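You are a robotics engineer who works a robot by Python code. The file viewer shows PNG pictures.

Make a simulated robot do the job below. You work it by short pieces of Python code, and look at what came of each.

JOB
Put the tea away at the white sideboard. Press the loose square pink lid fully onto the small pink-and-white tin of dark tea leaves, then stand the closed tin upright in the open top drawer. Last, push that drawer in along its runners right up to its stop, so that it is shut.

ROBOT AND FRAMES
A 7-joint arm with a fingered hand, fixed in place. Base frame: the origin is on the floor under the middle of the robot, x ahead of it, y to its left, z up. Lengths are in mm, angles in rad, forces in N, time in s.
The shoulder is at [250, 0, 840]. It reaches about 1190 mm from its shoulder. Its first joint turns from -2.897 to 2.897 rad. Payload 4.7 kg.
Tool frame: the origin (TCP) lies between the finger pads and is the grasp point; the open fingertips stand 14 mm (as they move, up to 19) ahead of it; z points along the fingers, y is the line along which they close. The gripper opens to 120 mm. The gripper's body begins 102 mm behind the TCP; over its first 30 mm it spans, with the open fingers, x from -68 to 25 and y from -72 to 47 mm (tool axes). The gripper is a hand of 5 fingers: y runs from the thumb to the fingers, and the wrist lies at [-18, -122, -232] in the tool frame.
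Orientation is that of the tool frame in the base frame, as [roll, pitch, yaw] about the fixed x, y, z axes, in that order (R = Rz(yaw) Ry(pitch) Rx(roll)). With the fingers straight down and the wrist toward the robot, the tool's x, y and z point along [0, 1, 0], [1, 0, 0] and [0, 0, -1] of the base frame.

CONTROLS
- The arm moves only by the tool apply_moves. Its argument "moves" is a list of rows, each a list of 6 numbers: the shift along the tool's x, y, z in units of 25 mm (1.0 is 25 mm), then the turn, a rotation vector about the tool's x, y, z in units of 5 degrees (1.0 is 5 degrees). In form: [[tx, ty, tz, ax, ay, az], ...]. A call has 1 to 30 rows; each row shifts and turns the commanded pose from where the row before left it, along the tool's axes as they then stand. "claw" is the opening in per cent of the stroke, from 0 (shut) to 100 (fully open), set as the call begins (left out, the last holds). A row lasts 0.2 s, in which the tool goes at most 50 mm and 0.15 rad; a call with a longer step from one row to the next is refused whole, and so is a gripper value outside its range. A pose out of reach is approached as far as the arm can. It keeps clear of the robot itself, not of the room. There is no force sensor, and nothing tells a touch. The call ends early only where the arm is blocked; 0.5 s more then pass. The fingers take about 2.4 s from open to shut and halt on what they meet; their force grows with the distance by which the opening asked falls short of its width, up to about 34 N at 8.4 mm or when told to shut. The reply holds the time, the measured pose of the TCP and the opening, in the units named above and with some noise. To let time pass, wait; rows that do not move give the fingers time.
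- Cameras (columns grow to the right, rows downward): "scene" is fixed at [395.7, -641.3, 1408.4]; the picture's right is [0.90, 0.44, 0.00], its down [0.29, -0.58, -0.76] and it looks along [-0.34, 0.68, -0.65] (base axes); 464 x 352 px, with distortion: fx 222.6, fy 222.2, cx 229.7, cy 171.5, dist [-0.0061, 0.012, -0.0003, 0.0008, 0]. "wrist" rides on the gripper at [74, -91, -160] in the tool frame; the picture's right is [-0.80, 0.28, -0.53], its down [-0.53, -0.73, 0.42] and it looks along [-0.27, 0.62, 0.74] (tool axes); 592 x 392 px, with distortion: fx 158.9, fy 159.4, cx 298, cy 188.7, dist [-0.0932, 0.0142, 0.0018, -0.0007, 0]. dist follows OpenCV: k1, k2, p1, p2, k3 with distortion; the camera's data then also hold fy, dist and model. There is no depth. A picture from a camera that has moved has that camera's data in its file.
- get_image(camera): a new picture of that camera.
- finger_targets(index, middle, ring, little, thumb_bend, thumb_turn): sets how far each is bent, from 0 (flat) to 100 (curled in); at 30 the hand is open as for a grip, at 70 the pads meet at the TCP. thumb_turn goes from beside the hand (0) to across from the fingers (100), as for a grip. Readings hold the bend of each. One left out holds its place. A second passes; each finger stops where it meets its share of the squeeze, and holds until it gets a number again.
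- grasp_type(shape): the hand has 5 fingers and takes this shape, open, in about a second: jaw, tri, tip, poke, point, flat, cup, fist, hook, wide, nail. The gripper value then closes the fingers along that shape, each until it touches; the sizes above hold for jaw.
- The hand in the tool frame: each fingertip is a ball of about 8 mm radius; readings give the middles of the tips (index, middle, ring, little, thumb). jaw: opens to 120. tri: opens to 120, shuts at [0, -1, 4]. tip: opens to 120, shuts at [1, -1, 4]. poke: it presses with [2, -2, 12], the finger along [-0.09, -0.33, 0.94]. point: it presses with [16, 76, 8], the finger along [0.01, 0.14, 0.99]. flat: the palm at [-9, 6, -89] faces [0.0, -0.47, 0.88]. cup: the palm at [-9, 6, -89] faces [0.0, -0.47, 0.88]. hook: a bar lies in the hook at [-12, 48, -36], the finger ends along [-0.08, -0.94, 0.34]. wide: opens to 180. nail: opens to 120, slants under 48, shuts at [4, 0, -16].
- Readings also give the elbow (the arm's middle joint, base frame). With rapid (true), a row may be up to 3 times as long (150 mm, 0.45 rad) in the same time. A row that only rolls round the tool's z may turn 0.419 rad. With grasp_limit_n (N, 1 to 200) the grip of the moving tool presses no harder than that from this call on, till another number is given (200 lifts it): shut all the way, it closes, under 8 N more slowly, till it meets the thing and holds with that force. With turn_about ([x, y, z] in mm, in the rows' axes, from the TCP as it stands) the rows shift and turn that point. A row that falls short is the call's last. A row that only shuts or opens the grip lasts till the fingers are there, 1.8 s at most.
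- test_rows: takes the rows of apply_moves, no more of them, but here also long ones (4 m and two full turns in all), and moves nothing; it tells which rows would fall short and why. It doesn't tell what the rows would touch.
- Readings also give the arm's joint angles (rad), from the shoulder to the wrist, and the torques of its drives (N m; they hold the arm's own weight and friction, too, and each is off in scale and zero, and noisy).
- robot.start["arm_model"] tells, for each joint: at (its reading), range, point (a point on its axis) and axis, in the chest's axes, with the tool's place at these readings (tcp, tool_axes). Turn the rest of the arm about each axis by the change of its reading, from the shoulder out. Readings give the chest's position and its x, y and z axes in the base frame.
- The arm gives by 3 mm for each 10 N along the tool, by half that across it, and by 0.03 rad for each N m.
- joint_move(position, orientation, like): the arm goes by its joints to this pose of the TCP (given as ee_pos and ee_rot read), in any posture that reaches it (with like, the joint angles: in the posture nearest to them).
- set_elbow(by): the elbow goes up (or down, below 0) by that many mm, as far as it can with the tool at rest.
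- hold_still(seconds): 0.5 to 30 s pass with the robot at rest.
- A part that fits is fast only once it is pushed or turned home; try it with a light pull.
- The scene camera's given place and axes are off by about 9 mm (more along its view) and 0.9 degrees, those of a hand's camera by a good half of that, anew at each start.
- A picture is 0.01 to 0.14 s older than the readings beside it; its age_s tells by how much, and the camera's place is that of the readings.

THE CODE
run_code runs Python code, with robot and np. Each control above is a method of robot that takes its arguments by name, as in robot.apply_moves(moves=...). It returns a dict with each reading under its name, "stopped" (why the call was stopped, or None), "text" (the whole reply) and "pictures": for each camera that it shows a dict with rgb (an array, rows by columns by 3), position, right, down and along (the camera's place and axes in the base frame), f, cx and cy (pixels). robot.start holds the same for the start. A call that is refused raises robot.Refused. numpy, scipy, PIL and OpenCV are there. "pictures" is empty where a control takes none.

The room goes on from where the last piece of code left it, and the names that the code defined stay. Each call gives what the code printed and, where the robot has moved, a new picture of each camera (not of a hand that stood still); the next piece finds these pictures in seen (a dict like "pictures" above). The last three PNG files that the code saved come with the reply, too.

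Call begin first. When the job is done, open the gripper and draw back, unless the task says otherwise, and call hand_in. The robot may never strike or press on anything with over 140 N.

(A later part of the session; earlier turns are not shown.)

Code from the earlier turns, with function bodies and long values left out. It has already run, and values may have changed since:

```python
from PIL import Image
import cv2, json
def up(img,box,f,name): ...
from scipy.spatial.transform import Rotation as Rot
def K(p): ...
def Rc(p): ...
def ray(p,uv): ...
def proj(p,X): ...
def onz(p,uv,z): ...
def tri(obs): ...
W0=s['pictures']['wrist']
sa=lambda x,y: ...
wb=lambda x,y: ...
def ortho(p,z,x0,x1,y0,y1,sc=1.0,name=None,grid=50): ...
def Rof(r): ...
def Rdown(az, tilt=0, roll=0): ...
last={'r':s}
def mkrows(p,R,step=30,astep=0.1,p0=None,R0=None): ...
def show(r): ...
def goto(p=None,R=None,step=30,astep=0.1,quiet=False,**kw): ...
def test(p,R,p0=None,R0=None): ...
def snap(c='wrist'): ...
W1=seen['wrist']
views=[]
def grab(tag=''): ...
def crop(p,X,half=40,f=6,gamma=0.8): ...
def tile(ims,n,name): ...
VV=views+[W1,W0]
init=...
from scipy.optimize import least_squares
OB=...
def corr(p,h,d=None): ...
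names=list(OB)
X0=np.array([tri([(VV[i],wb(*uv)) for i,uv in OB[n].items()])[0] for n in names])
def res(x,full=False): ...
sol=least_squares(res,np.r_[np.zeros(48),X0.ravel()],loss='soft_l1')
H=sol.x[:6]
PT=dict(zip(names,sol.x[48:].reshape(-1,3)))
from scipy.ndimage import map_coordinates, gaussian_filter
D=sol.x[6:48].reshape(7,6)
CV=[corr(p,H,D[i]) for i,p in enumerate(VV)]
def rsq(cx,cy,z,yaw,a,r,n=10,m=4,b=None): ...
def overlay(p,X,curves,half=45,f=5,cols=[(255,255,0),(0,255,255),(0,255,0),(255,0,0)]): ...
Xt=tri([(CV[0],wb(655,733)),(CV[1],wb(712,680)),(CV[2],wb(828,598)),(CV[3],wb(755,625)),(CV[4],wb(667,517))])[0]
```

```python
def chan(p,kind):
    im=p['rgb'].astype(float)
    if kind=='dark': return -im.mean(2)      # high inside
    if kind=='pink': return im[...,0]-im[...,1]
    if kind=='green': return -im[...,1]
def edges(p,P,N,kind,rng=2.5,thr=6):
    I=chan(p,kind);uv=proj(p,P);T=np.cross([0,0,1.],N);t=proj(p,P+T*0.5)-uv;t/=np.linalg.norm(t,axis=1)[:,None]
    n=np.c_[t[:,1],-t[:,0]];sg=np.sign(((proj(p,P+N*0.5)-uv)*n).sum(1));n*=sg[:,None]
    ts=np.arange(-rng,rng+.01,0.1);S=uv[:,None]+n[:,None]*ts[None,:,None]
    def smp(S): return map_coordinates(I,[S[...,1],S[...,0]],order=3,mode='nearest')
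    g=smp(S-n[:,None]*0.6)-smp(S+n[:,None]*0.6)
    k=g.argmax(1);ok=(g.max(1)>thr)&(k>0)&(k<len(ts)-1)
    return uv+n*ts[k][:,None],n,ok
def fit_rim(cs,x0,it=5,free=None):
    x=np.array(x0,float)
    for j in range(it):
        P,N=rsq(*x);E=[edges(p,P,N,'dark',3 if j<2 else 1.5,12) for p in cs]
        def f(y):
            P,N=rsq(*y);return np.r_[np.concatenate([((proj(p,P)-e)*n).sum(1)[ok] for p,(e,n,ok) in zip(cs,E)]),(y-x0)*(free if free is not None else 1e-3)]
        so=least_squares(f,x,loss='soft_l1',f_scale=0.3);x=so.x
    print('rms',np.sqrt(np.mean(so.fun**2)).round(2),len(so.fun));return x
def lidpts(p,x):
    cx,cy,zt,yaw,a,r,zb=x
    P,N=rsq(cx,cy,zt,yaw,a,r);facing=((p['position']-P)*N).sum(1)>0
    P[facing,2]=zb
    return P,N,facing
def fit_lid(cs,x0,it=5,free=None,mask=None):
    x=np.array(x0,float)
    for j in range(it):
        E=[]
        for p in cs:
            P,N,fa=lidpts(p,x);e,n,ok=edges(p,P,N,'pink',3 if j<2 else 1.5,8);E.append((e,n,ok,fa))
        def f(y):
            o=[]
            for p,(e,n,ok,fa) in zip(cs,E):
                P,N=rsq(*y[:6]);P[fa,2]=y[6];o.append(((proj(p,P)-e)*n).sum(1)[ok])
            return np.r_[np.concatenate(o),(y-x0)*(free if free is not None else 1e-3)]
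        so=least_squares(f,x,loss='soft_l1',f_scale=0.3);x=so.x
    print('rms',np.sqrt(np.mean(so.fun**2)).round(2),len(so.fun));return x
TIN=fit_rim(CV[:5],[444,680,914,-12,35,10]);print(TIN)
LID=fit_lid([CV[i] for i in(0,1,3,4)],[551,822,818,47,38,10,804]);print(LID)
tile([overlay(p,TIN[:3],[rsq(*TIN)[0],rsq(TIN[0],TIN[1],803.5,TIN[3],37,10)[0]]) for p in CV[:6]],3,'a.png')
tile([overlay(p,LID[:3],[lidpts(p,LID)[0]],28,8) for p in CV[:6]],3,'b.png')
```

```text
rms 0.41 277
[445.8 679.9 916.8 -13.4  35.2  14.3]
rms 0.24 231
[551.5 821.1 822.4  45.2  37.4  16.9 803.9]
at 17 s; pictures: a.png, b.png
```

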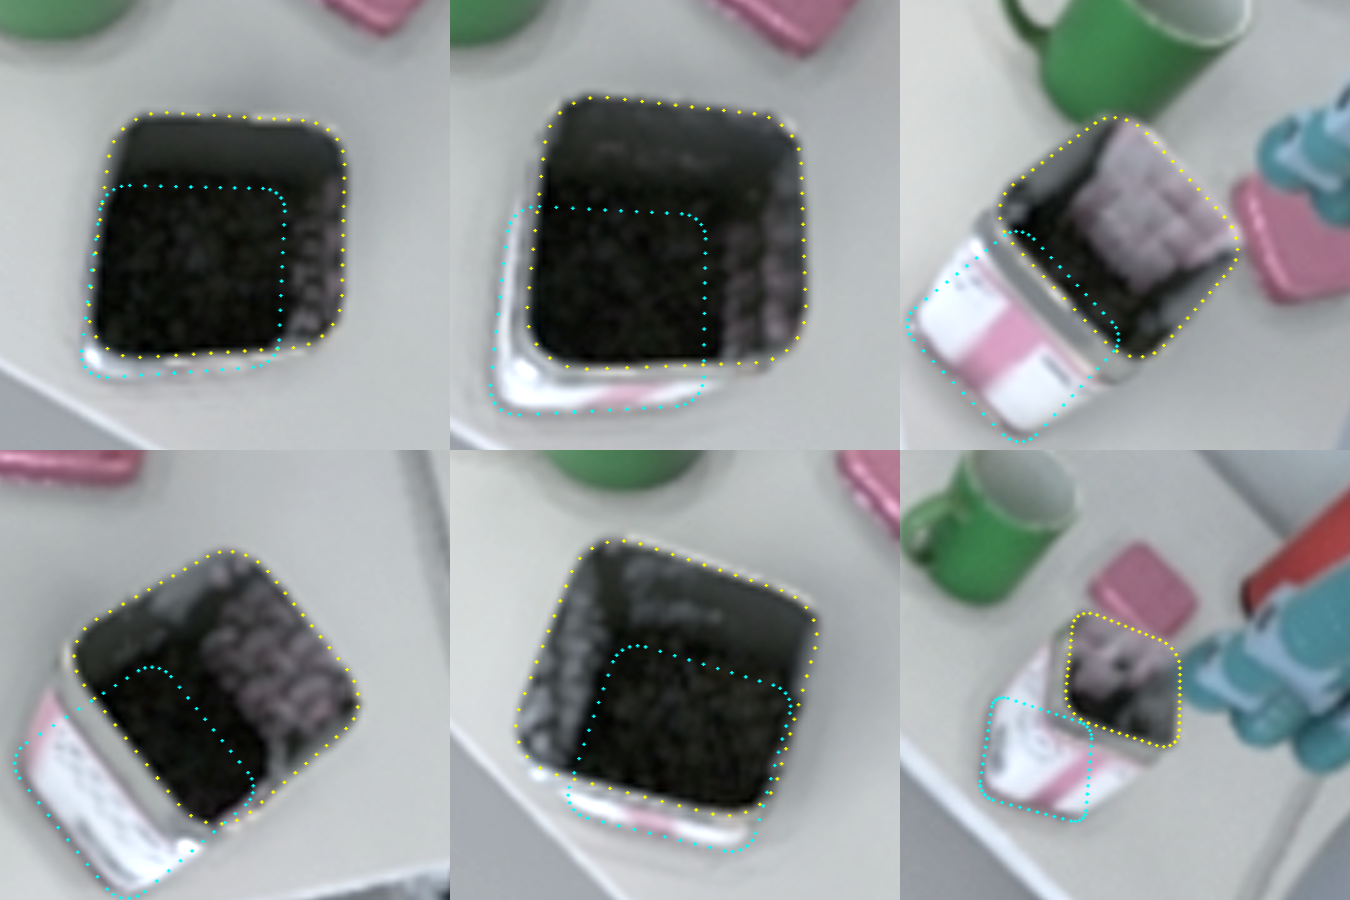

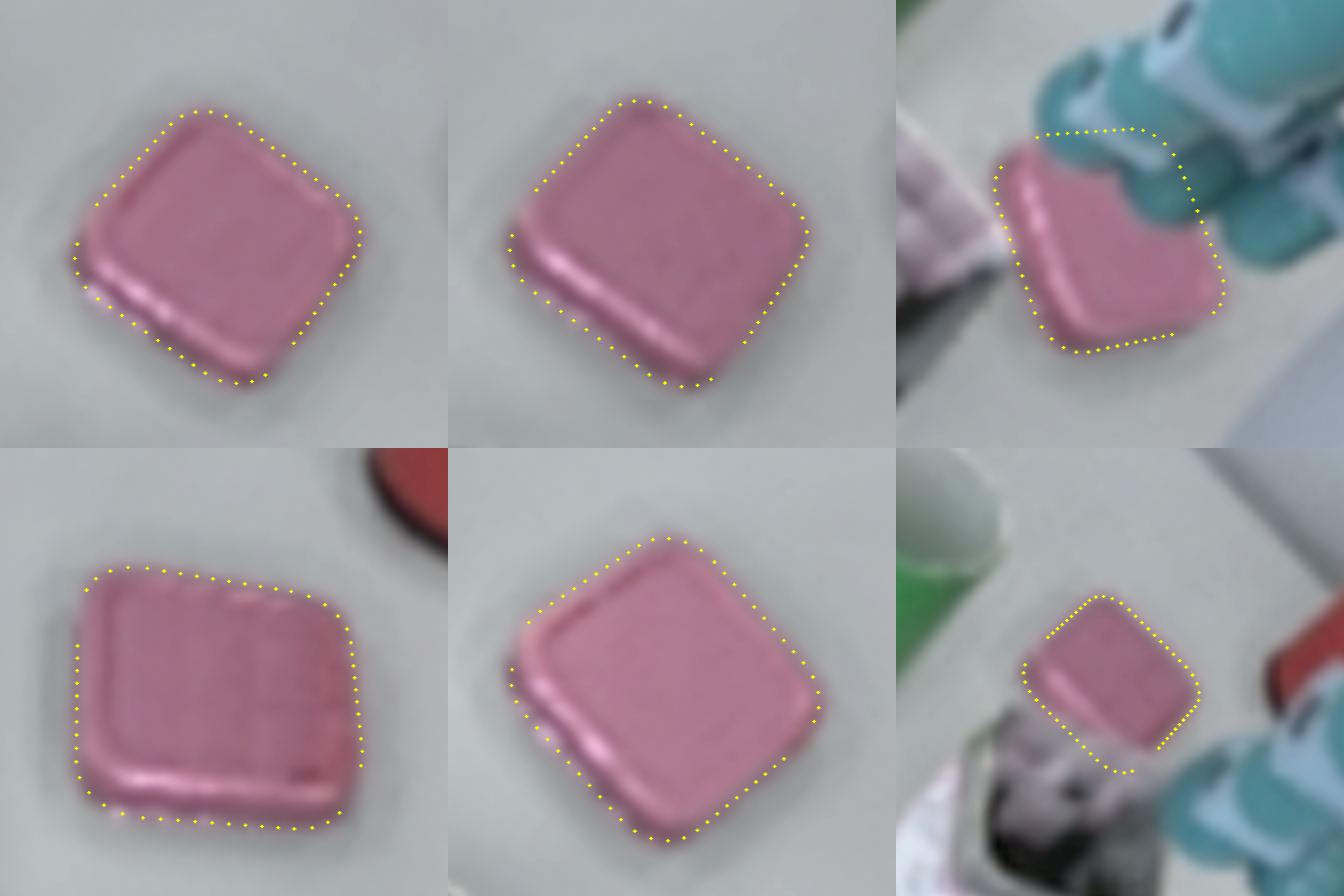

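```python
print('thermos top',tri([(CV[0],wb(1049,368)),(CV[1],wb(1120,303)),(CV[3],wb(890,95)),(CV[4],wb(1243,190))]))
for i,uvs in [(3,[(718,368),(735,396),(765,407),(788,401)]),(4,[(940,400),(950,428),(975,443),(995,438)]),(0,[(840,535),(850,558),(875,571)])]:
    print([onz(CV[i],wb(*uv),804)[:2] for uv in uvs])
print('teapot handle',tri([(CV[0],wb(687,355)),(CV[1],wb(728,298)),(CV[3],wb(440,255)),(CV[4],wb(806,140))]))
goto([470,660,1010],Rdown(50))
r=robot.grasp_type(shape='tri');print(r['text'])
rows=mkrows([470,680,1010],Rdown(-44.8),100,0.3)+mkrows([551,821,815],Rdown(-44.8),100,0.3,np.array([470,680,1010.]),Rdown(-44.8))
print(robot.test_rows(moves=rows)['text'])
```

```text
thermos top (array([ 695.7,  836.6, 1066.1]), array([0.8, 2. , 0.3, 1.8]))
[array([678.4, 868.2]), array([664.7, 835.4]), array([680.5, 810.3]), array([709.5, 802.3])]
[array([662.9, 841.6]), array([672., 815.]), array([698.6, 804.4]), array([722.2, 813.6])]
[array([664.6, 847.6]), array([668. , 820.2]), array([693.8, 803.4])]
teapot handle (array([511.5, 981. , 887.5]), array([0.3, 2.2, 4.8, 3.3]))
t 18.4 pos [469.6, 659.6, 1009.5] err [-0.4 -0.4 -0.5] roterr(deg) [-0.13, -0.12, -0.03] gap 119.4 stop None
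time: 19.3
ee_pos: [469.6, 659.5, 1009.5]
ee_rot: [3.142, 0.003, 2.443]
finger_gap: 118.5
shape: tri
bend: [31.0, 30.0, 93.0, 93.0, 31.0, 97.0]
fingertips: [[10.0, 68.4, 4.2], [-9.7, 67.7, 4.7], [-29.9, -8.1, -63.3], [-44.1, -9.6, -68.5], [0.1, -68.9, 1.4]]
joint angles: [-1.3, 0.079, 0.276, 1.44, -0.368, 0.778, 0.614]
joint torques: [1.05, -22.45, -22.48, -14.1, -0.53, -1.18, 0.11]
elbow: [289.7, 139.7, 1296.2]
chest position: [250.2, 1.5, 839.1]
chest axes: [[1.0, 0.0, -0.0001], [0.0, 1.0, -0.0001], [0.0001, 0.0001, 1.0]]
would fall short: row 9 (row 9: joint 6 at its end (1 is at the shoulder); short by 41.0 mm and 0.0 rad; no clear posture reaches the last pose from here; it does with the tool turned by [0.524, 0.0, 0.0] rad about the base axes)
fingertips at the last pose, as now bent (base frame): [[605.0, 780.0, 810.0], [591.0, 765.0, 809.0], [522.0, 805.0, 877.0], [512.0, 796.0, 882.0], [501.0, 869.0, 812.0]]
at 19 s; pictures: scene, wrist
```

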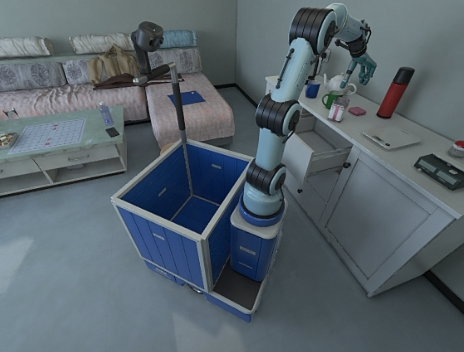

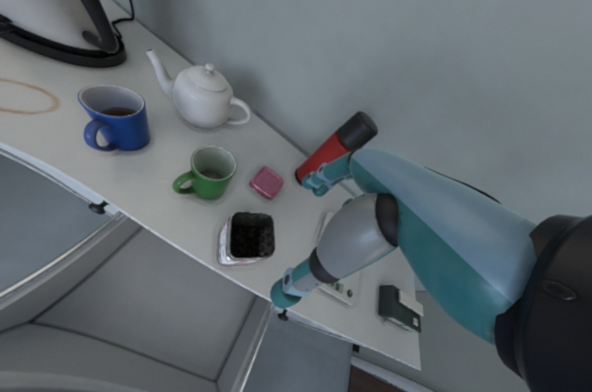

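```python
Z=[[0,0,0,0,0,0]]
for c in(62,55,70,82):
    r=robot.apply_moves(moves=Z*2,claw=c);r=robot.hold_still(seconds=0.5);print(c,r['finger_gap'],r['fingertips'])
test([551.5,821,815],Rdown(45.2))
goto([530,800,990],Rdown(45.2));pA=grab('hov0')
goto([551.5,821,900],Rdown(45.2));pB=grab('hov1');print(last['r']['text'])
tile([overlay(corr(p,H),LID[:3],[lidpts(p,LID)[0]],45,6) for p in(pA,pB)],2,'a.png')
```

```text
62 76.2 [[10.1, 44.7, 4.7], [-9.5, 46.2, 5.1], [-29.8, -8.9, -66.0], [-42.8, -10.3, -72.5], [0.0, -46.9, 3.6]]
55 65.7 [[9.7, 41.1, 5.2], [-10.0, 41.0, 3.6], [-30.6, -8.2, -66.4], [-42.8, -10.3, -72.5], [-0.1, -41.7, 3.9]]
70 85.5 [[9.6, 49.8, 4.9], [-9.7, 50.0, 3.6], [-30.6, -8.2, -66.4], [-42.8, -10.3, -72.5], [-0.3, -52.1, 4.8]]
82 99.5 [[10.2, 56.8, 5.1], [-10.2, 57.4, 3.9], [-30.6, -8.2, -66.4], [-42.8, -10.3, -72.5], [-0.4, -58.6, 3.0]]
every row is in reach
fingertips at the last pose, as now bent (base frame): [[583.0, 868.0, 809.0], [597.0, 854.0, 810.0], [566.0, 793.0, 880.0], [574.0, 783.0, 887.0], [509.0, 778.0, 810.0]]
t 27.8 pos [529.3, 797.2, 990.7] err [-0.7 -2.8  0.7] roterr(deg) [-0.19, 0.1, -0.15] gap 99.5 stop None
t 29.6 pos [550.6, 821.3, 896.8] err [-0.9  0.3 -3.2] roterr(deg) [-0.11, 0.02, -0.15] gap 99.5 stop None
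time: 30.1
ee_pos: [550.5, 821.2, 896.9]
ee_rot: [-3.14, 0.001, 2.357]
finger_gap: 99.5
shape: tri
bend: [37.0, 38.0, 95.0, 96.0, 37.0, 98.0]
fingertips: [[10.2, 56.8, 5.1], [-10.2, 57.4, 3.9], [-30.6, -8.2, -66.4], [-42.8, -10.3, -72.5], [-0.4, -58.6, 3.0]]
joint angles: [-1.267, 0.539, 0.239, 1.037, -0.407, 0.782, 0.691]
joint torques: [0.94, -36.21, -26.94, -13.71, -0.68, -1.05, 0.18]
elbow: [347.5, 309.7, 1193.1]
chest position: [250.2, 1.6, 839.1]
chest axes: [[1.0, 0.0, -0.0001], [0.0, 1.0, -0.0002], [0.0001, 0.0002, 1.0]]
at 30 s; pictures: scene, wrist, a.png
```

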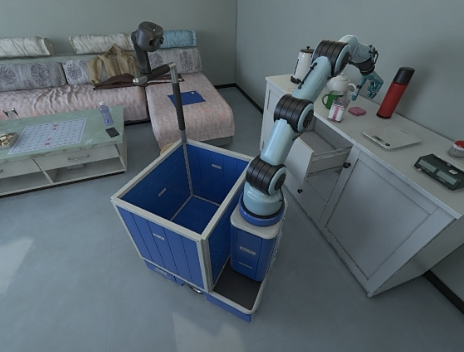

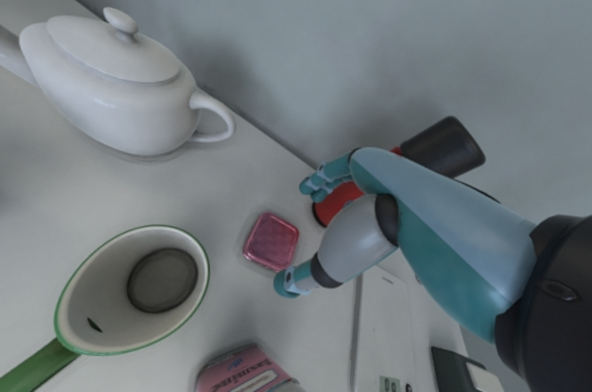

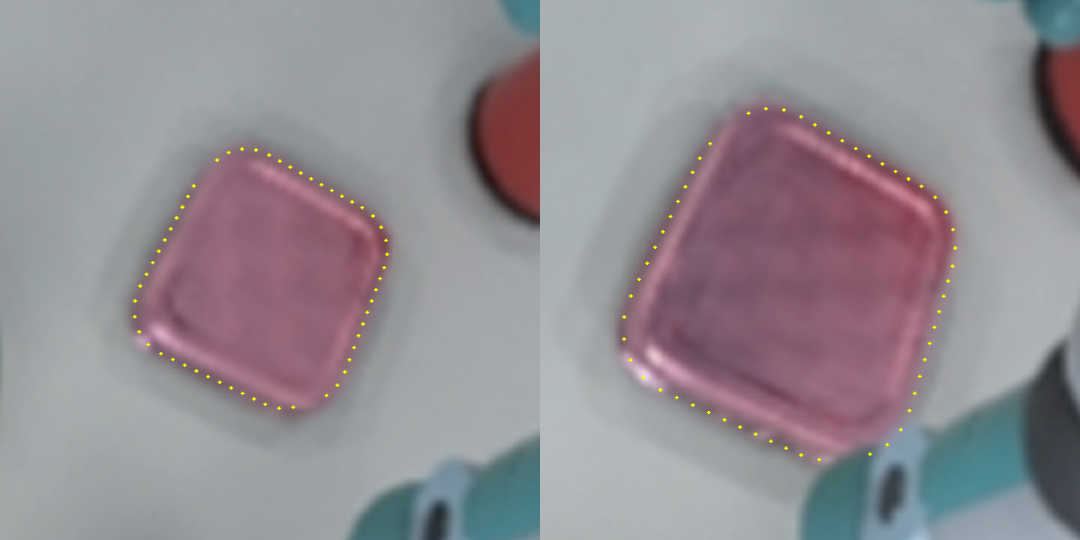

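```python
for p in views[1:]: print(p['cmdR'].T@(p['position']-p['cmdp']), p['ee']-p['cmdp'], p['position']-p['cmdR']@np.array([74.5,-91,-159])-p['cmdp'])
LID2=fit_lid([CV[i] for i in(0,1,3,4)]+[corr(pA,H),corr(pB,H)],LID);print(LID2)
goto([551.5,821,850]);pC=grab('hov2')
for z in(835,830,827,824):
    r=goto([551.5,821,z],step=5);print(r['joint torques'])
pD=grab('hov3')
tile([overlay(corr(p,H),LID2[:3],[lidpts(p,LID2)[0]],60,5) for p in(pC,pD)],2,'a.png')
```

```text
[  74.8  -91.3 -159.1] [-1.4 -2.4 -0.7] [-0.4  0.   0.1]
[  73.7  -90.2 -159.4] [-1.7 -0.5 -1. ] [0.7 0.8 0.4]
[  74.5  -91.3 -158.7] [-1.9 -1.1 -1. ] [-0.2 -0.1 -0.3]
[  75.8  -90.7 -158.3] [-2.6  2.3 -1.1] [-1.1  0.7 -0.7]
[  73.2  -92.2 -160.1] [-0.9 -2.8  0.2] [ 0.1 -1.7  1.1]
[  75.6  -90.  -157.2] [-1.   0.2 -3.1] [-0.1  1.5 -1.8]
rms 0.33 342
[551.8 821.4 822.   45.2  37.2  15.2 803.5]
t 31.1 pos [549.3, 820.3, 847.6] err [-2.2 -0.7 -2.4] roterr(deg) [-0.11, 0.02, -0.15] gap 99.5 stop None
t 32.6 pos [550.1, 819.0, 833.0] err [-1.4 -2.  -2. ] roterr(deg) [-0.11, 0.02, -0.15] gap 99.5 stop None
[0.92, -35.44, -27.13, -13.94, -0.68, -1.12, 0.21]
t 33.3 pos [551.1, 820.5, 828.4] err [-0.4 -0.5 -1.6] roterr(deg) [-0.11, 0.02, -0.15] gap 99.5 stop None
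[1.06, -35.56, -26.98, -13.35, -0.7, -1.14, 0.19]
t 33.8 pos [549.8, 820.1, 825.6] err [-1.7 -0.9 -1.4] roterr(deg) [-0.11, 0.02, -0.15] gap 99.5 stop None
[1.28, -36.52, -27.2, -13.41, -0.69, -1.1, 0.2]
t 34.3 pos [552.0, 819.9, 823.7] err [ 0.5 -1.1 -0.3] roterr(deg) [-0.11, 0.02, -0.15] gap 99.5 stop None
[0.98, -35.78, -26.76, -13.49, -0.69, -1.11, 0.22]
at 35 s; pictures: scene, wrist, a.png
```

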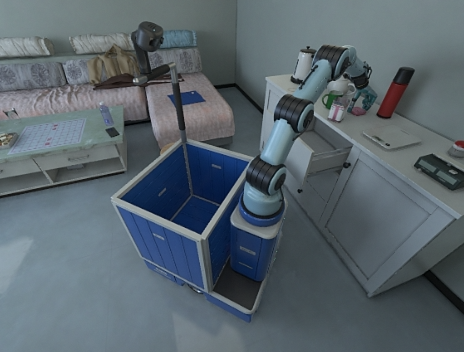

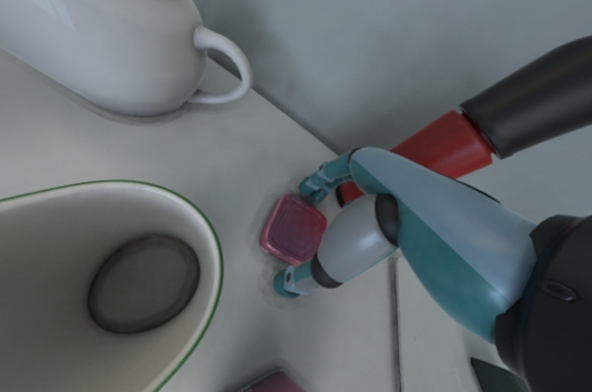

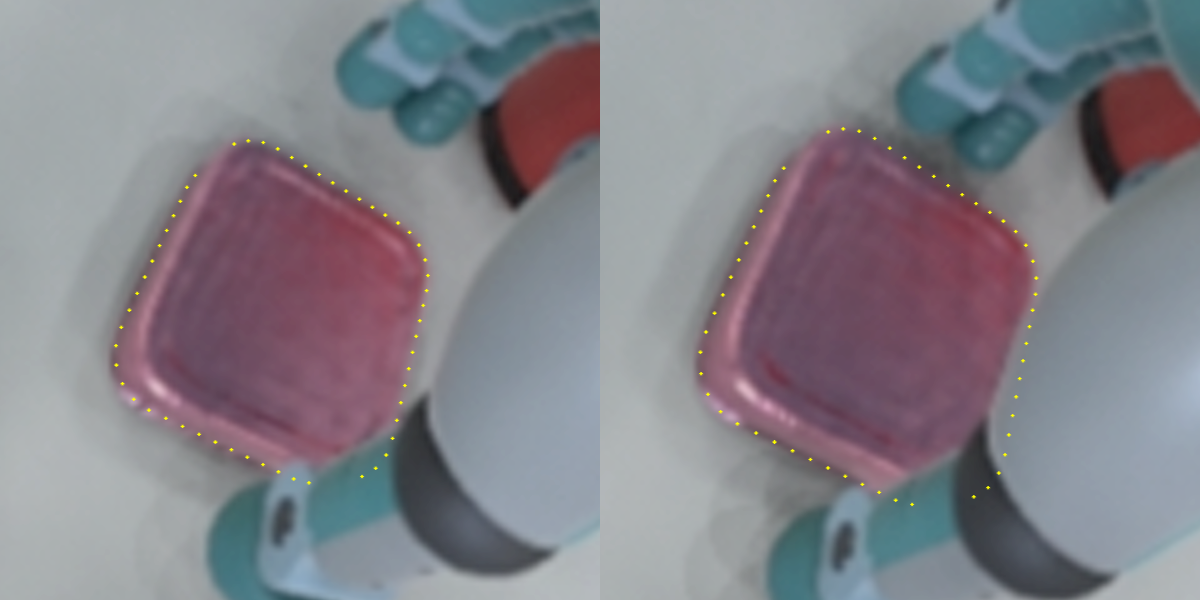

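```python
def tq(n=3):
    rs=[robot.apply_moves(moves=Z) for i in range(n)];last['r']=rs[-1]
    return np.mean([r['joint torques'] for r in rs],0),np.mean([r['ee_pos'] for r in rs],0)
np.set_printoptions(precision=2)
t0,_=tq()
for z in np.arange(822,811,-1.):
    r=goto([551.8,821.4,z],step=5,quiet=True);t,e=tq(2);print(z,t-t0,e,last['r']['fingertips'][0],last['r']['fingertips'][4])
    if (t-t0)[1]>3.5: break
```

```text
822.0 [-0.06 -0.21 -0.05 -0.01 -0.03 -0.05  0.03] [551.75 820.1  820.7 ] [10.2, 56.8, 5.1] [-0.4, -58.6, 3.0]
821.0 [-0.05  0.35 -0.24 -0.26  0.   -0.01  0.02] [551.   820.8  820.25] [10.2, 56.8, 5.1] [-0.4, -58.6, 3.0]
820.0 [ 0.15 -0.18 -0.21  0.    0.01 -0.01 -0.04] [550.1 820.  819.5] [10.2, 56.8, 5.1] [-0.4, -58.6, 3.0]
819.0 [-0.26 -0.26 -0.12 -0.14 -0.03 -0.02  0.02] [551.7 821.5 818.1] [10.2, 56.8, 5.1] [-0.4, -58.6, 3.0]
818.0 [ 0.05 -0.29 -0.22 -0.03  0.04  0.03 -0.03] [549.3  821.75 817.  ] [10.2, 56.8, 5.1] [-0.4, -58.6, 3.0]
817.0 [ 0.01  0.05 -0.09 -0.01  0.03  0.05 -0.01] [550.   820.8  816.85] [10.2, 56.8, 5.1] [-0.4, -58.6, 3.0]
816.0 [ 0.03 -0.09 -0.2  -0.07  0.02 -0.03 -0.  ] [550.   821.   816.55] [10.2, 56.8, 5.1] [-0.4, -58.6, 3.0]
815.0 [-0.34  0.03 -0.29 -0.23 -0.04  0.   -0.01] [549.2 821.1 814.5] [10.2, 56.8, 5.1] [-0.4, -58.6, 3.0]
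814.0 [0.36 1.79 1.59 1.25 0.02 0.28 0.05] [549.55 820.75 814.25] [10.2, 56.8, 5.1] [-0.4, -58.6, 3.0]
813.0 [0.33 2.95 2.31 1.75 0.07 0.28 0.03] [551.6 822.9 812.8] [10.2, 56.8, 5.1] [-0.4, -58.6, 3.0]
812.0 [0.09 3.38 3.06 2.   0.14 0.2  0.02] [551.65 820.6  814.55] [10.2, 56.8, 5.1] [-0.4, -58.6, 3.0]
at 48 s; pictures: scene, wrist
```

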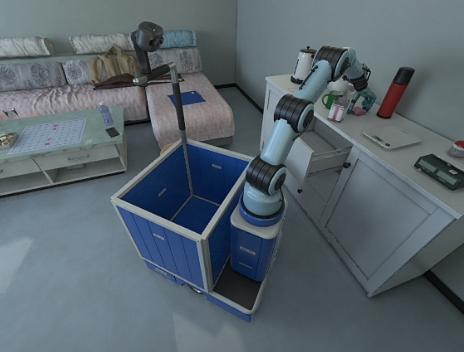

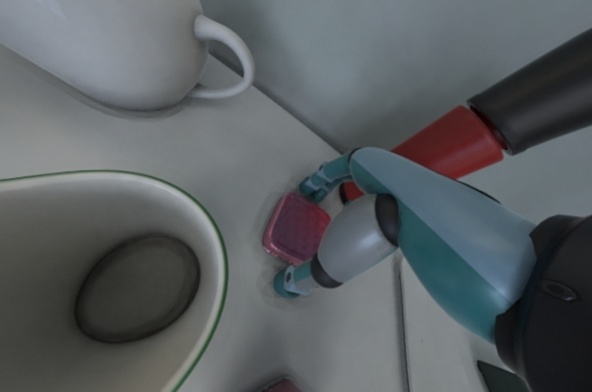

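```python
OFF=np.array([74.5,-91,-159.])
Rtc=Rot.from_matrix([p['cmdR'].T@Rc(p).T for p in views[1:]]).mean().as_matrix()
def cc(p):
    q=dict(p);q['position']=p['cmdp']+p['cmdR']@OFF;q['right'],q['down'],q['along']=(p['cmdR']@Rtc).T
    return corr(q,H)
goto([551.8,821.4,819],step=5);goto([551.8,821.4,816.8],step=5);pE=grab('pre')
r=robot.apply_moves(moves=Z*3,claw=68,grasp_limit_n=6);print(r['finger_gap'],r['fingertips'])
r=robot.apply_moves(moves=Z*10,claw=40,grasp_limit_n=6);print(r['finger_gap'],r['fingertips'],r['joint torques'])
r=robot.apply_moves(moves=Z*5,claw=40,grasp_limit_n=16);print(r['finger_gap'],r['fingertips'],r['joint torques'])
pF=grab('held')
tile([overlay(cc(p),LID2[:3],[lidpts(p,LID2)[0]],60,5) for p in(pE,pF)],2,'a.png')
```

```text
t 49.4 pos [551.7, 820.6, 817.1] err [-0.1 -0.8 -1.9] roterr(deg) [-0.11, 0.02, -0.21] gap 100.7 stop None
t 49.9 pos [551.7, 820.6, 816.5] err [-0.1 -0.8 -0.3] roterr(deg) [-0.11, 0.02, -0.21] gap 100.6 stop None
80.2 [[10.0, 48.5, 5.2], [-10.8, 47.1, 5.0], [-29.2, -8.5, -72.0], [-43.7, -9.0, -79.5], [0.4, -50.0, 3.9]]
77.3 [[11.1, 46.5, 4.5], [-10.8, 47.1, 5.0], [-29.7, -5.2, -77.8], [-43.9, -6.7, -84.1], [-0.3, -49.1, 4.3]] [1.04, -36.4, -27.09, -13.48, -0.67, -1.04, 0.15]
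75.6 [[10.1, 45.5, 5.8], [-9.8, 45.7, 3.8], [-29.7, -5.2, -77.8], [-44.1, -6.5, -84.6], [0.3, -48.0, 4.6]] [1.05, -36.41, -27.36, -13.55, -0.58, -1.04, 0.16]
at 56 s; pictures: scene, wrist, a.png
```

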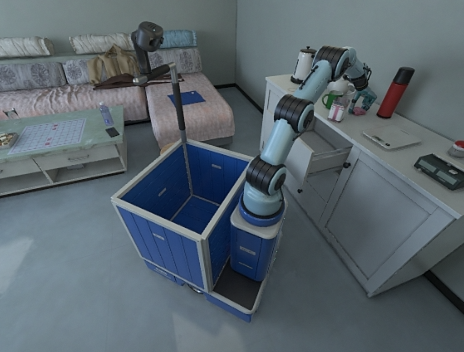

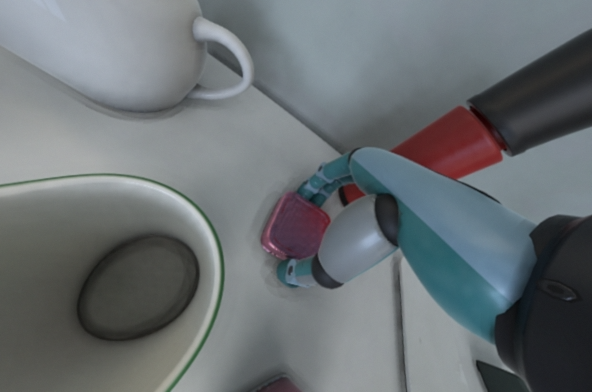

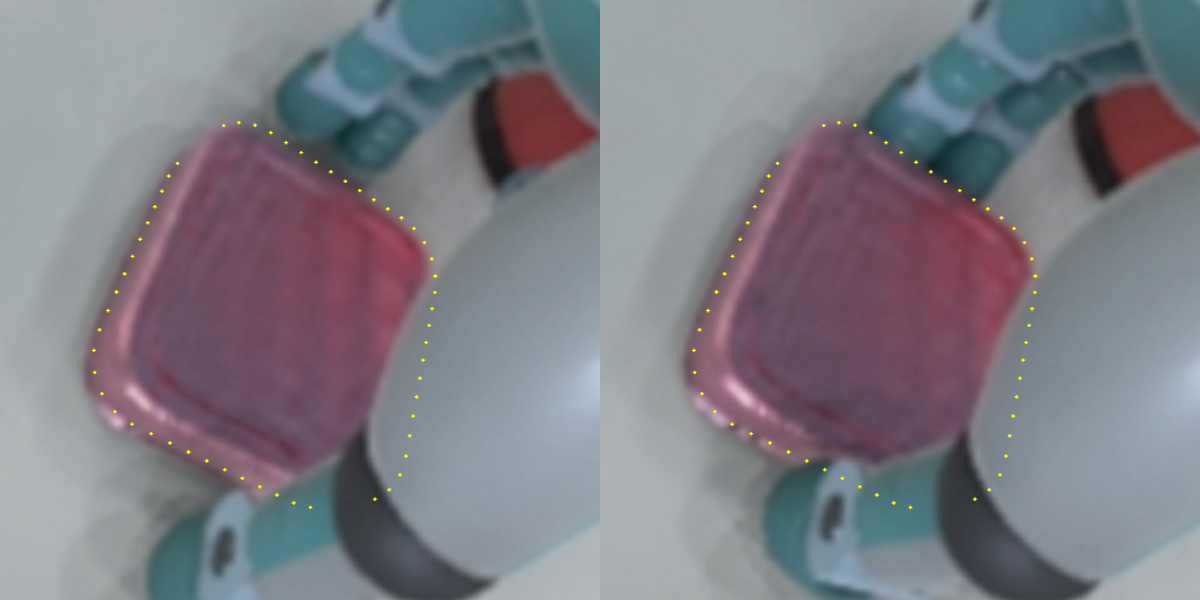

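```python
goto([551.8,821.4,850],step=8);pG=grab('lift')
goto([551.8,821.4,985],step=25)
RT=Rdown(76.6);xt,yt=RT[:,0],RT[:,1]
T0=np.array([445.8,679.9,0])
tv=[]
goto(T0-70*xt+[0,0,985],RT);tv.append(grab('t0'))
goto(T0-70*xt+[0,0,950],RT);tv.append(grab('t1'))
goto(T0-60*xt+50*yt+[0,0,950],RT);tv.append(grab('t2'))
print(last['r']['text'])
tile([overlay(cc(p),TIN[:3],[rsq(*TIN)[0]],70,4) for p in tv],3,'a.png')
Xl=lambda p:p['cmdp']
tile([crop(cc(p),p['cmdp'],50,5)[0] for p in [pF,pG,tv[-1]]],3,'b.png')
```

```text
t 57.9 pos [550.6, 821.6, 850.0] err [-1.2  0.2  0. ] roterr(deg) [-0.11, 0.02, -0.21] gap 75.6 stop None
t 60.1 pos [547.9, 821.0, 983.8] err [-3.9 -0.4 -1.2] roterr(deg) [-0.11, 0.02, -0.21] gap 75.6 stop None
t 62.1 pos [513.8, 664.5, 983.1] err [-0.09  0.82 -1.9 ] roterr(deg) [-0.05, -0.05, 0.13] gap 75.6 stop None
t 63.5 pos [512.9, 663.4, 950.5] err [-0.99 -0.28  0.5 ] roterr(deg) [-0.24, 0.12, 0.02] gap 75.6 stop None
t 65.0 pos [513.8, 712.6, 950.5] err [-1.95 -2.03  0.5 ] roterr(deg) [-0.24, 0.12, 0.02] gap 75.6 stop None
time: 65.5
ee_pos: [513.7, 712.5, 950.0]
ee_rot: [-3.139, -0.001, 2.908]
finger_gap: 75.6
shape: tri
bend: [45.0, 45.0, 100.0, 100.0, 45.0, 100.0]
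fingertips: [[11.0, 45.7, 5.4], [-9.8, 45.7, 3.8], [-29.7, -5.2, -77.8], [-44.1, -6.5, -84.6], [-0.7, -48.3, 4.1]]
joint angles: [-1.164, 0.23, 0.305, 1.326, 0.173, 0.651, -0.276]
joint torques: [1.31, -28.35, -24.44, -13.83, 0.25, -1.44, 0.13]
elbow: [338.6, 200.5, 1262.9]
chest position: [250.2, 1.5, 839.1]
chest axes: [[1.0, 0.0, -0.0001], [0.0, 1.0, -0.0002], [0.0001, 0.0002, 1.0]]
at 65 s; pictures: scene, wrist, a.png, b.png
```

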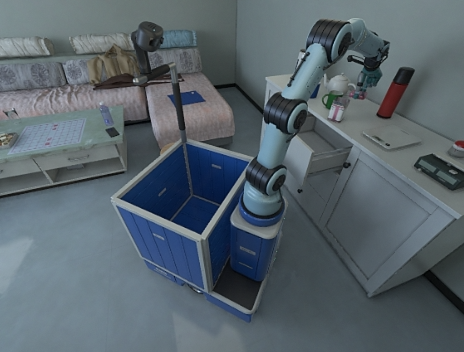

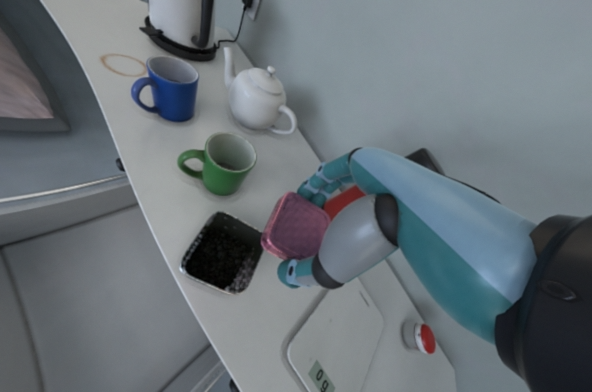

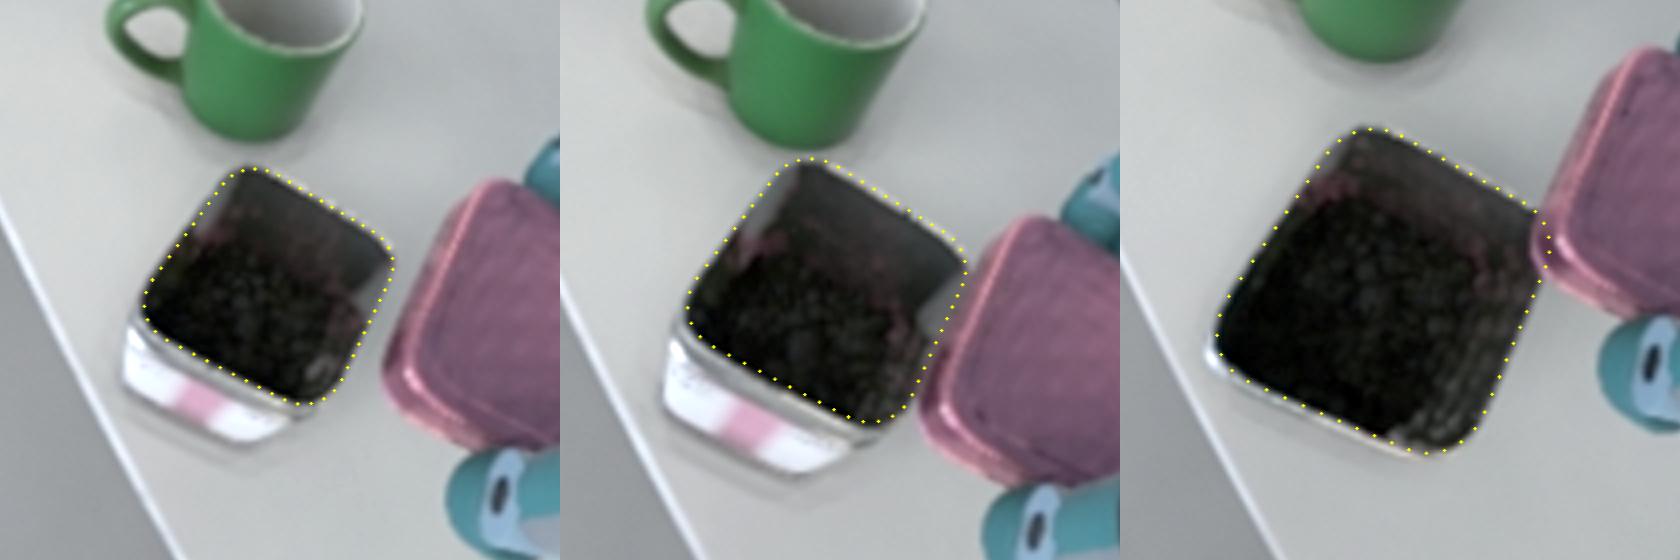

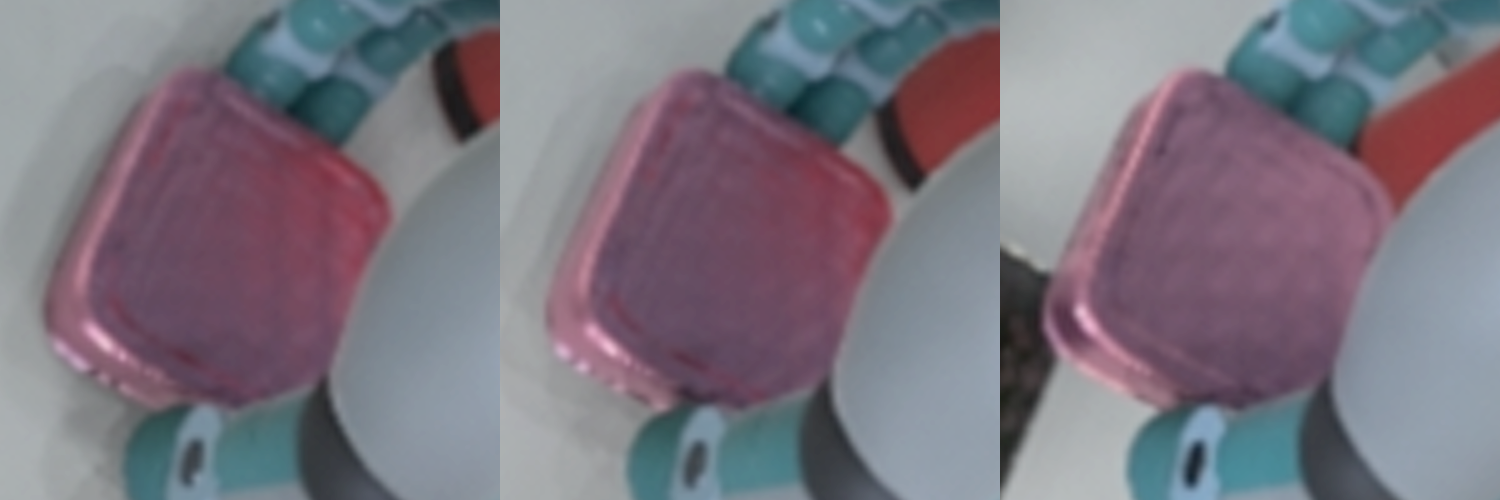

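```python
def base(p):
    q=dict(p)
    if 'cmdp' in p:
        pos=p['cmdp']+p['cmdR']@OFF;R=p['cmdR']@Rtc
        Rm=Rot.from_matrix([R,Rc(p).T]).mean().as_matrix()
        q['position']=(pos+p['position'])/2;q['right'],q['down'],q['along']=Rm.T
    return q
ALL=VV+[pA,pB,pC,pD,pE]+tv
BS=[base(p) for p in ALL];nV=len(ALL)
lidV=[0,1,3,4,7,8,9,10,11];tinV=[0,1,2,3,4,12,13,14]
def fproj(p,X):
    Xc=(X-p['position'])@Rc(p).T
    x=Xc[:,0]/Xc[:,2];y=Xc[:,1]/Xc[:,2];r2=x*x+y*y;k1,k2,p1,p2,k3=p['dist'];f=1+k1*r2+k2*r2*r2
    return np.c_[(x*f+2*p1*x*y+p2*(r2+2*x*x))*p['f']+p['cx'],(y*f+p1*(r2+2*y*y)+2*p2*x*y)*p['fy']+p['cy']]
def lid2(p,x,fa=None):
    cx,cy,zt,yaw,at,rt,zb,ab=x
    P,N=rsq(cx,cy,zt,yaw,at,rt);Pb,_=rsq(cx,cy,zb,yaw,ab,rt+ab-at)
    v=p['position']-P;v/=np.linalg.norm(v,axis=1)[:,None];d=(v*N).sum(1)
    if fa is None: fa=d>0
    P[fa]=Pb[fa];return P,N,fa,np.abs(d)>0.08
def notthumb(p,uv):
    # outside the hand, and the far side of the edge is not hand
    im=p['rgb'].astype(float);u=np.round(uv).astype(int);return ~HM[u[:,1].clip(0,391),u[:,0].clip(0,591)]
HM=np.zeros((392,592),'u1');cv2.fillPoly(HM,[np.array([(268,300),(272,264),(290,256),(308,253),(316,232),(328,212),(345,198),(400,190),(400,330)])],1);HM=HM>0
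def unpack(x): return x[:6],x[6:6+6*nV].reshape(nV,6),x[6+6*nV:6+6*nV+3*len(names)].reshape(-1,3),x[-14:-6],x[-6:]
x=np.r_[H,np.zeros(6*nV),np.ravel([PT[n] for n in names]),LID2,38.5,TIN]
for it in range(3):
    h,Dv,X,L,T=unpack(x);cs=[corr(p,h,Dv[i]) for i,p in enumerate(BS)]
    EL={};ET={}
    for i in lidV:
        P,N,fa,g=lid2(cs[i],L);e,n,ok=edges(cs[i],P,N,'pink',2.5 if it==0 else 1.5,8);EL[i]=(e,n,ok&g&notthumb(cs[i],e),fa)
    for i in tinV:
        P,N=rsq(*T);ET[i]=edges(cs[i],P,N,'dark',2 if it==0 else 1.5,15)
    def f(x):
        h,Dv,X,L,T=unpack(x);cs=[corr(p,h,Dv[i]) for i,p in enumerate(BS)];o=[]
        for n,P in zip(names,X):
            if n in('mug','lid'): o.append((P-PT[n]));continue
            o.append(np.ravel([fproj(cs[i],P[None])[0]-wb(*uv) for i,uv in OB[n].items()])/0.3)
        Pt=rsq(*T)[0];Pl=rsq(*L[:6])[0];Pb=rsq(L[0],L[1],L[6],L[3],L[7],L[5]+L[7]-L[4])[0]
        for i,(e,n,ok,fa) in EL.items(): o.append(((fproj(cs[i],np.where(fa[:,None],Pb,Pl))-e)*n).sum(1)[ok]/0.6)
        for i,(e,n,ok) in ET.items(): o.append(((fproj(cs[i],Pt)-e)*n).sum(1)[ok]/0.6)
        o+=[h[:3]/0.5,h[3:]/4,(Dv[:,:3]/0.1).ravel(),(Dv[:,3:]/0.7).ravel(),[(L[6]-803)/1.0]]
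        return np.concatenate(o)
    so=least_squares(f,x,loss='soft_l1',max_nfev=12);x=so.x
h,Dv,X,L,T=unpack(x);sd=np.sqrt(np.diag(np.linalg.inv(so.jac.T@so.jac)))
print('h',h,sd[:6]);print('lid',L,sd[-14:-6]);print('tin',T,sd[-6:]);print(Dv)
cs=[corr(p,h,Dv[i]) for i,p in enumerate(BS)]
print({n:X[i] for i,n in enumerate(names)})
tile([overlay(cs[i],L[:3],[lid2(cs[i],L)[0]],50,5) for i in(7,8,9,10,11)]+[overlay(cs[14],T[:3],[rsq(*T)[0]],50,5)],3,'a.png')
```

```text
h [ 0.8   0.21  0.14 -3.14 -3.35  3.6 ] [0.12 0.11 0.11 0.91 0.87 1.16]
lid [550.74 821.38 822.72  45.61  37.51  15.33 802.93  36.33] [0.84 0.78 1.28 0.33 0.32 0.64 0.95 0.36]
tin [445.57 679.67 916.99 -13.12  35.16  14.18] [0.68 0.66 1.41 0.25 0.13 0.33]
[[-0.05 -0.01  0.03 -0.76  0.18  0.29]
 [-0.04 -0.01 -0.05 -0.45 -0.65 -0.17]
 [ 0.03  0.03  0.06  0.07  0.25 -0.22]
 [ 0.05  0.04 -0.02  0.24  0.2  -0.13]
 [ 0.13  0.07  0.17 -0.47 -0.03  0.48]
 [-0.11 -0.03 -0.03 -0.01 -0.65  0.25]
 [ 0.03 -0.02 -0.08  0.32  0.07 -0.22]
 [-0.08  0.02 -0.02 -0.24 -0.85  0.13]
 [-0.02  0.06 -0.01 -0.5  -0.28 -0.21]
 [ 0.03  0.02  0.01  0.25  0.59 -0.92]
 [-0.   -0.03 -0.    0.64 -0.08  0.13]
 [ 0.01 -0.06 -0.    1.03  0.04  0.36]
 [ 0.01 -0.04 -0.01  0.46 -0.02 -0.13]
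 [ 0.06 -0.01  0.   -0.07  0.75  0.38]
 [ 0.02  0.02  0.01 -0.27  0.22 -0.17]]
{'btn': array([696.42, 478.57, 821.63]), 'tabR': array([907.04, 139.57, 802.19]), 'tabL': array([-149.14, 1193.31,  804.09]), 'tknob': array([ 408.86, 1040.3 ,  949.37]), 'spout': array([ 298.01, 1093.7 ,  916.8 ]), 'ring': array([ 118.59, 1014.77,  802.92]), 'timer': array([980.72, 556.15, 855.  ]), 'dRi': array([396.03, 332.26, 775.76]), 'dRo': array([384.67, 320.95, 775.89]), 'dLo': array([ 37.61, 667.52, 776.61]), 'dLi': array([ 49.22, 680.31, 777.68]), 'fR': array([375.45, 378.  , 577.11]), 'fL': array([ 87.52, 661.79, 571.  ]), 'clk': array([888.29, 302.47, 860.32]), 'lid': array([551.08, 822.33, 817.07]), 'mug': array([407.84, 827.18, 894.25]), 'plug': array([ 231.83, 1437.25,  955.59])}
at 65 s; pictures: a.png
```

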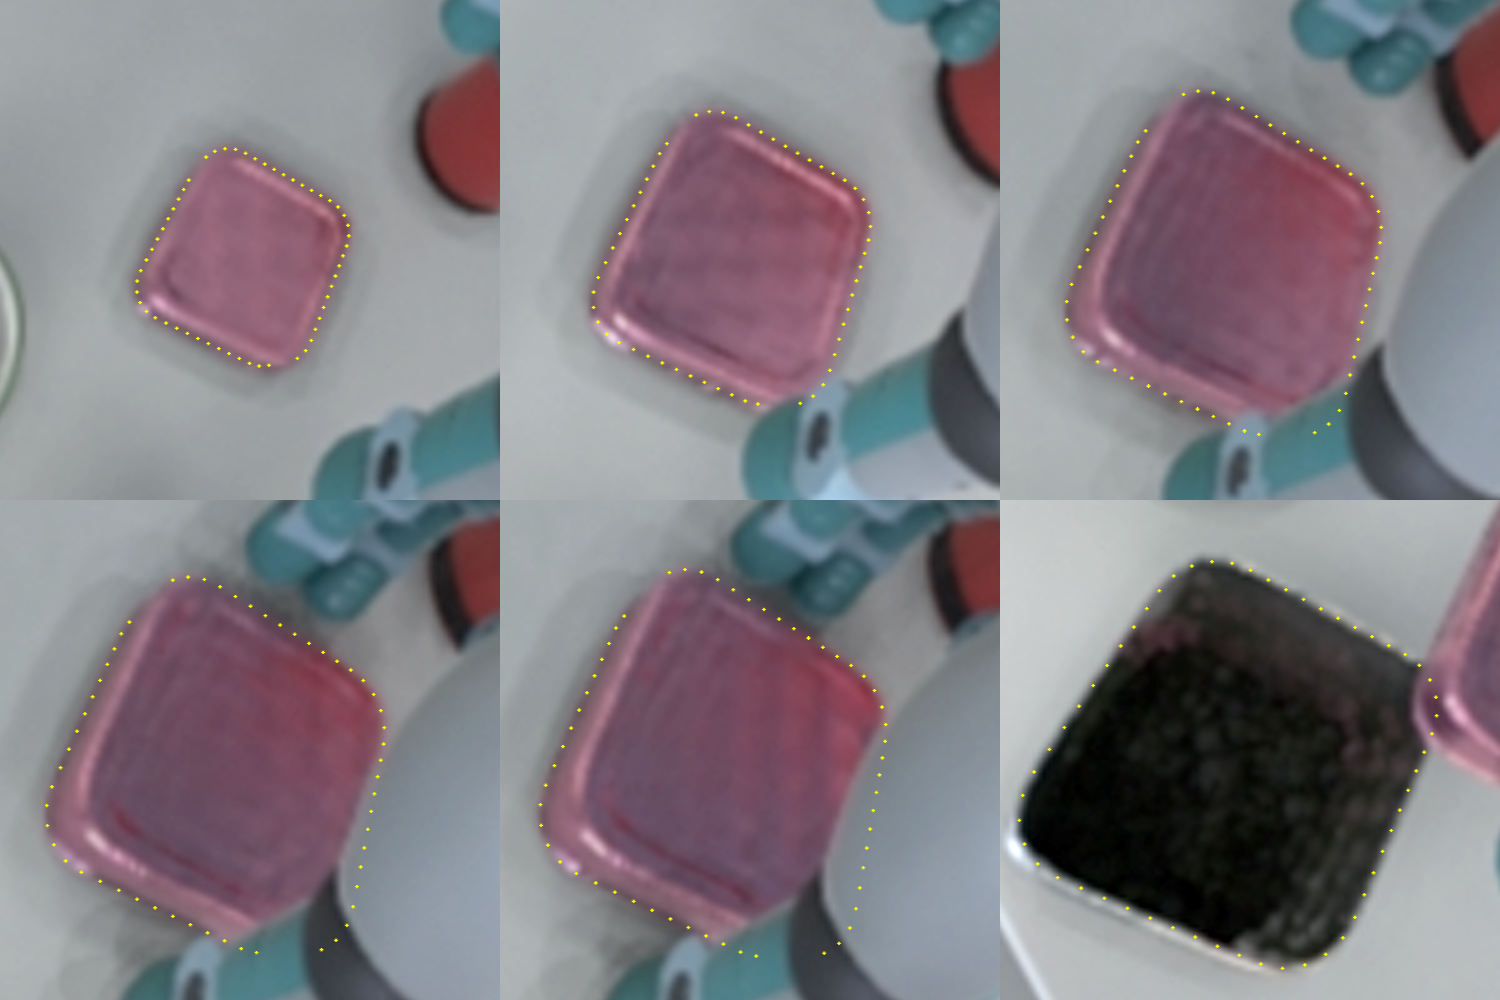

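```python
H=h.copy();TIN=T.copy();LIDM=L.copy()
def inhand(p,zfix=True):
    # lid pose in tool frame from one picture (size known)
    c=cc(p);R=p['cmdR'];az=np.degrees(np.arctan2(R[1,1],R[0,1]))
    def mk(y): 
        C=p['cmdp']+R@[y[0],y[1],0];zb=p['cmdp'][2]-13.9+y[3]
        return np.array([C[0],C[1],zb+LIDM[2]-LIDM[6],az+y[2],LIDM[4],LIDM[5],zb,LIDM[7]])
    y=np.zeros(4)
    for it in range(3):
        P,N,fa,g=lid2(c,mk(y));e,n,ok=edges(c,P,N,'pink',2.,8);ok=ok&g&notthumb(c,e)
        y=least_squares(lambda y:np.r_[((fproj(c,lid2(c,mk(y),fa)[0])-e)*n).sum(1)[ok],y[3]*3],y,loss='soft_l1',f_scale=0.3).x
    return y
for p in [pE,pF,pG]+tv: print(p['tag'],inhand(p))
IH=np.mean([inhand(p) for p in [pF,pG]],0)
RT=Rdown(TIN[3]+90-IH[2]);xt,yt=RT[:,0],RT[:,1]
PL=np.array([TIN[0],TIN[1],0])-xt*IH[0]-yt*IH[1];print(PL)
goto(PL+[0,0,960],RT,step=20);q1=grab('h1')
goto(PL+[0,0,938],RT,step=8);q2=grab('h2')
def tincurves(): return [rsq(*TIN)[0],rsq(TIN[0],TIN[1],901,TIN[3],37,15)[0],rsq(TIN[0],TIN[1],803,TIN[3],37,15)[0]]
tile([overlay(cc(p),TIN[:3],tincurves(),55,6) for p in(q1,q2)]+[crop(cc(p),TIN[:3],55,6)[0] for p in(q1,q2)],2,'a.png')
```

```text
pre [ 1.63 -2.59  0.49 -0.02]
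held [ 1.85 -2.05 -0.14  0.07]
lift [ 1.76 -1.89  0.8   0.02]
t0 [ 1.41 -2.11 -0.05  0.07]
t1 [-2.23 -1.8   1.63  0.07]
t2 [ 1.83 -2.07  0.51  0.09]
[447.78 681.17   0.  ]
t 66.9 pos [446.6, 680.9, 957.3] err [-1.18 -0.27 -2.7 ] roterr(deg) [-0.13, 0.09, 0.07] gap 75.0 stop None
t 68.4 pos [445.3, 680.2, 937.4] err [-2.48 -0.97 -0.6 ] roterr(deg) [-0.13, 0.09, 0.07] gap 75.0 stop None
at 69 s; pictures: scene, wrist, a.png
```

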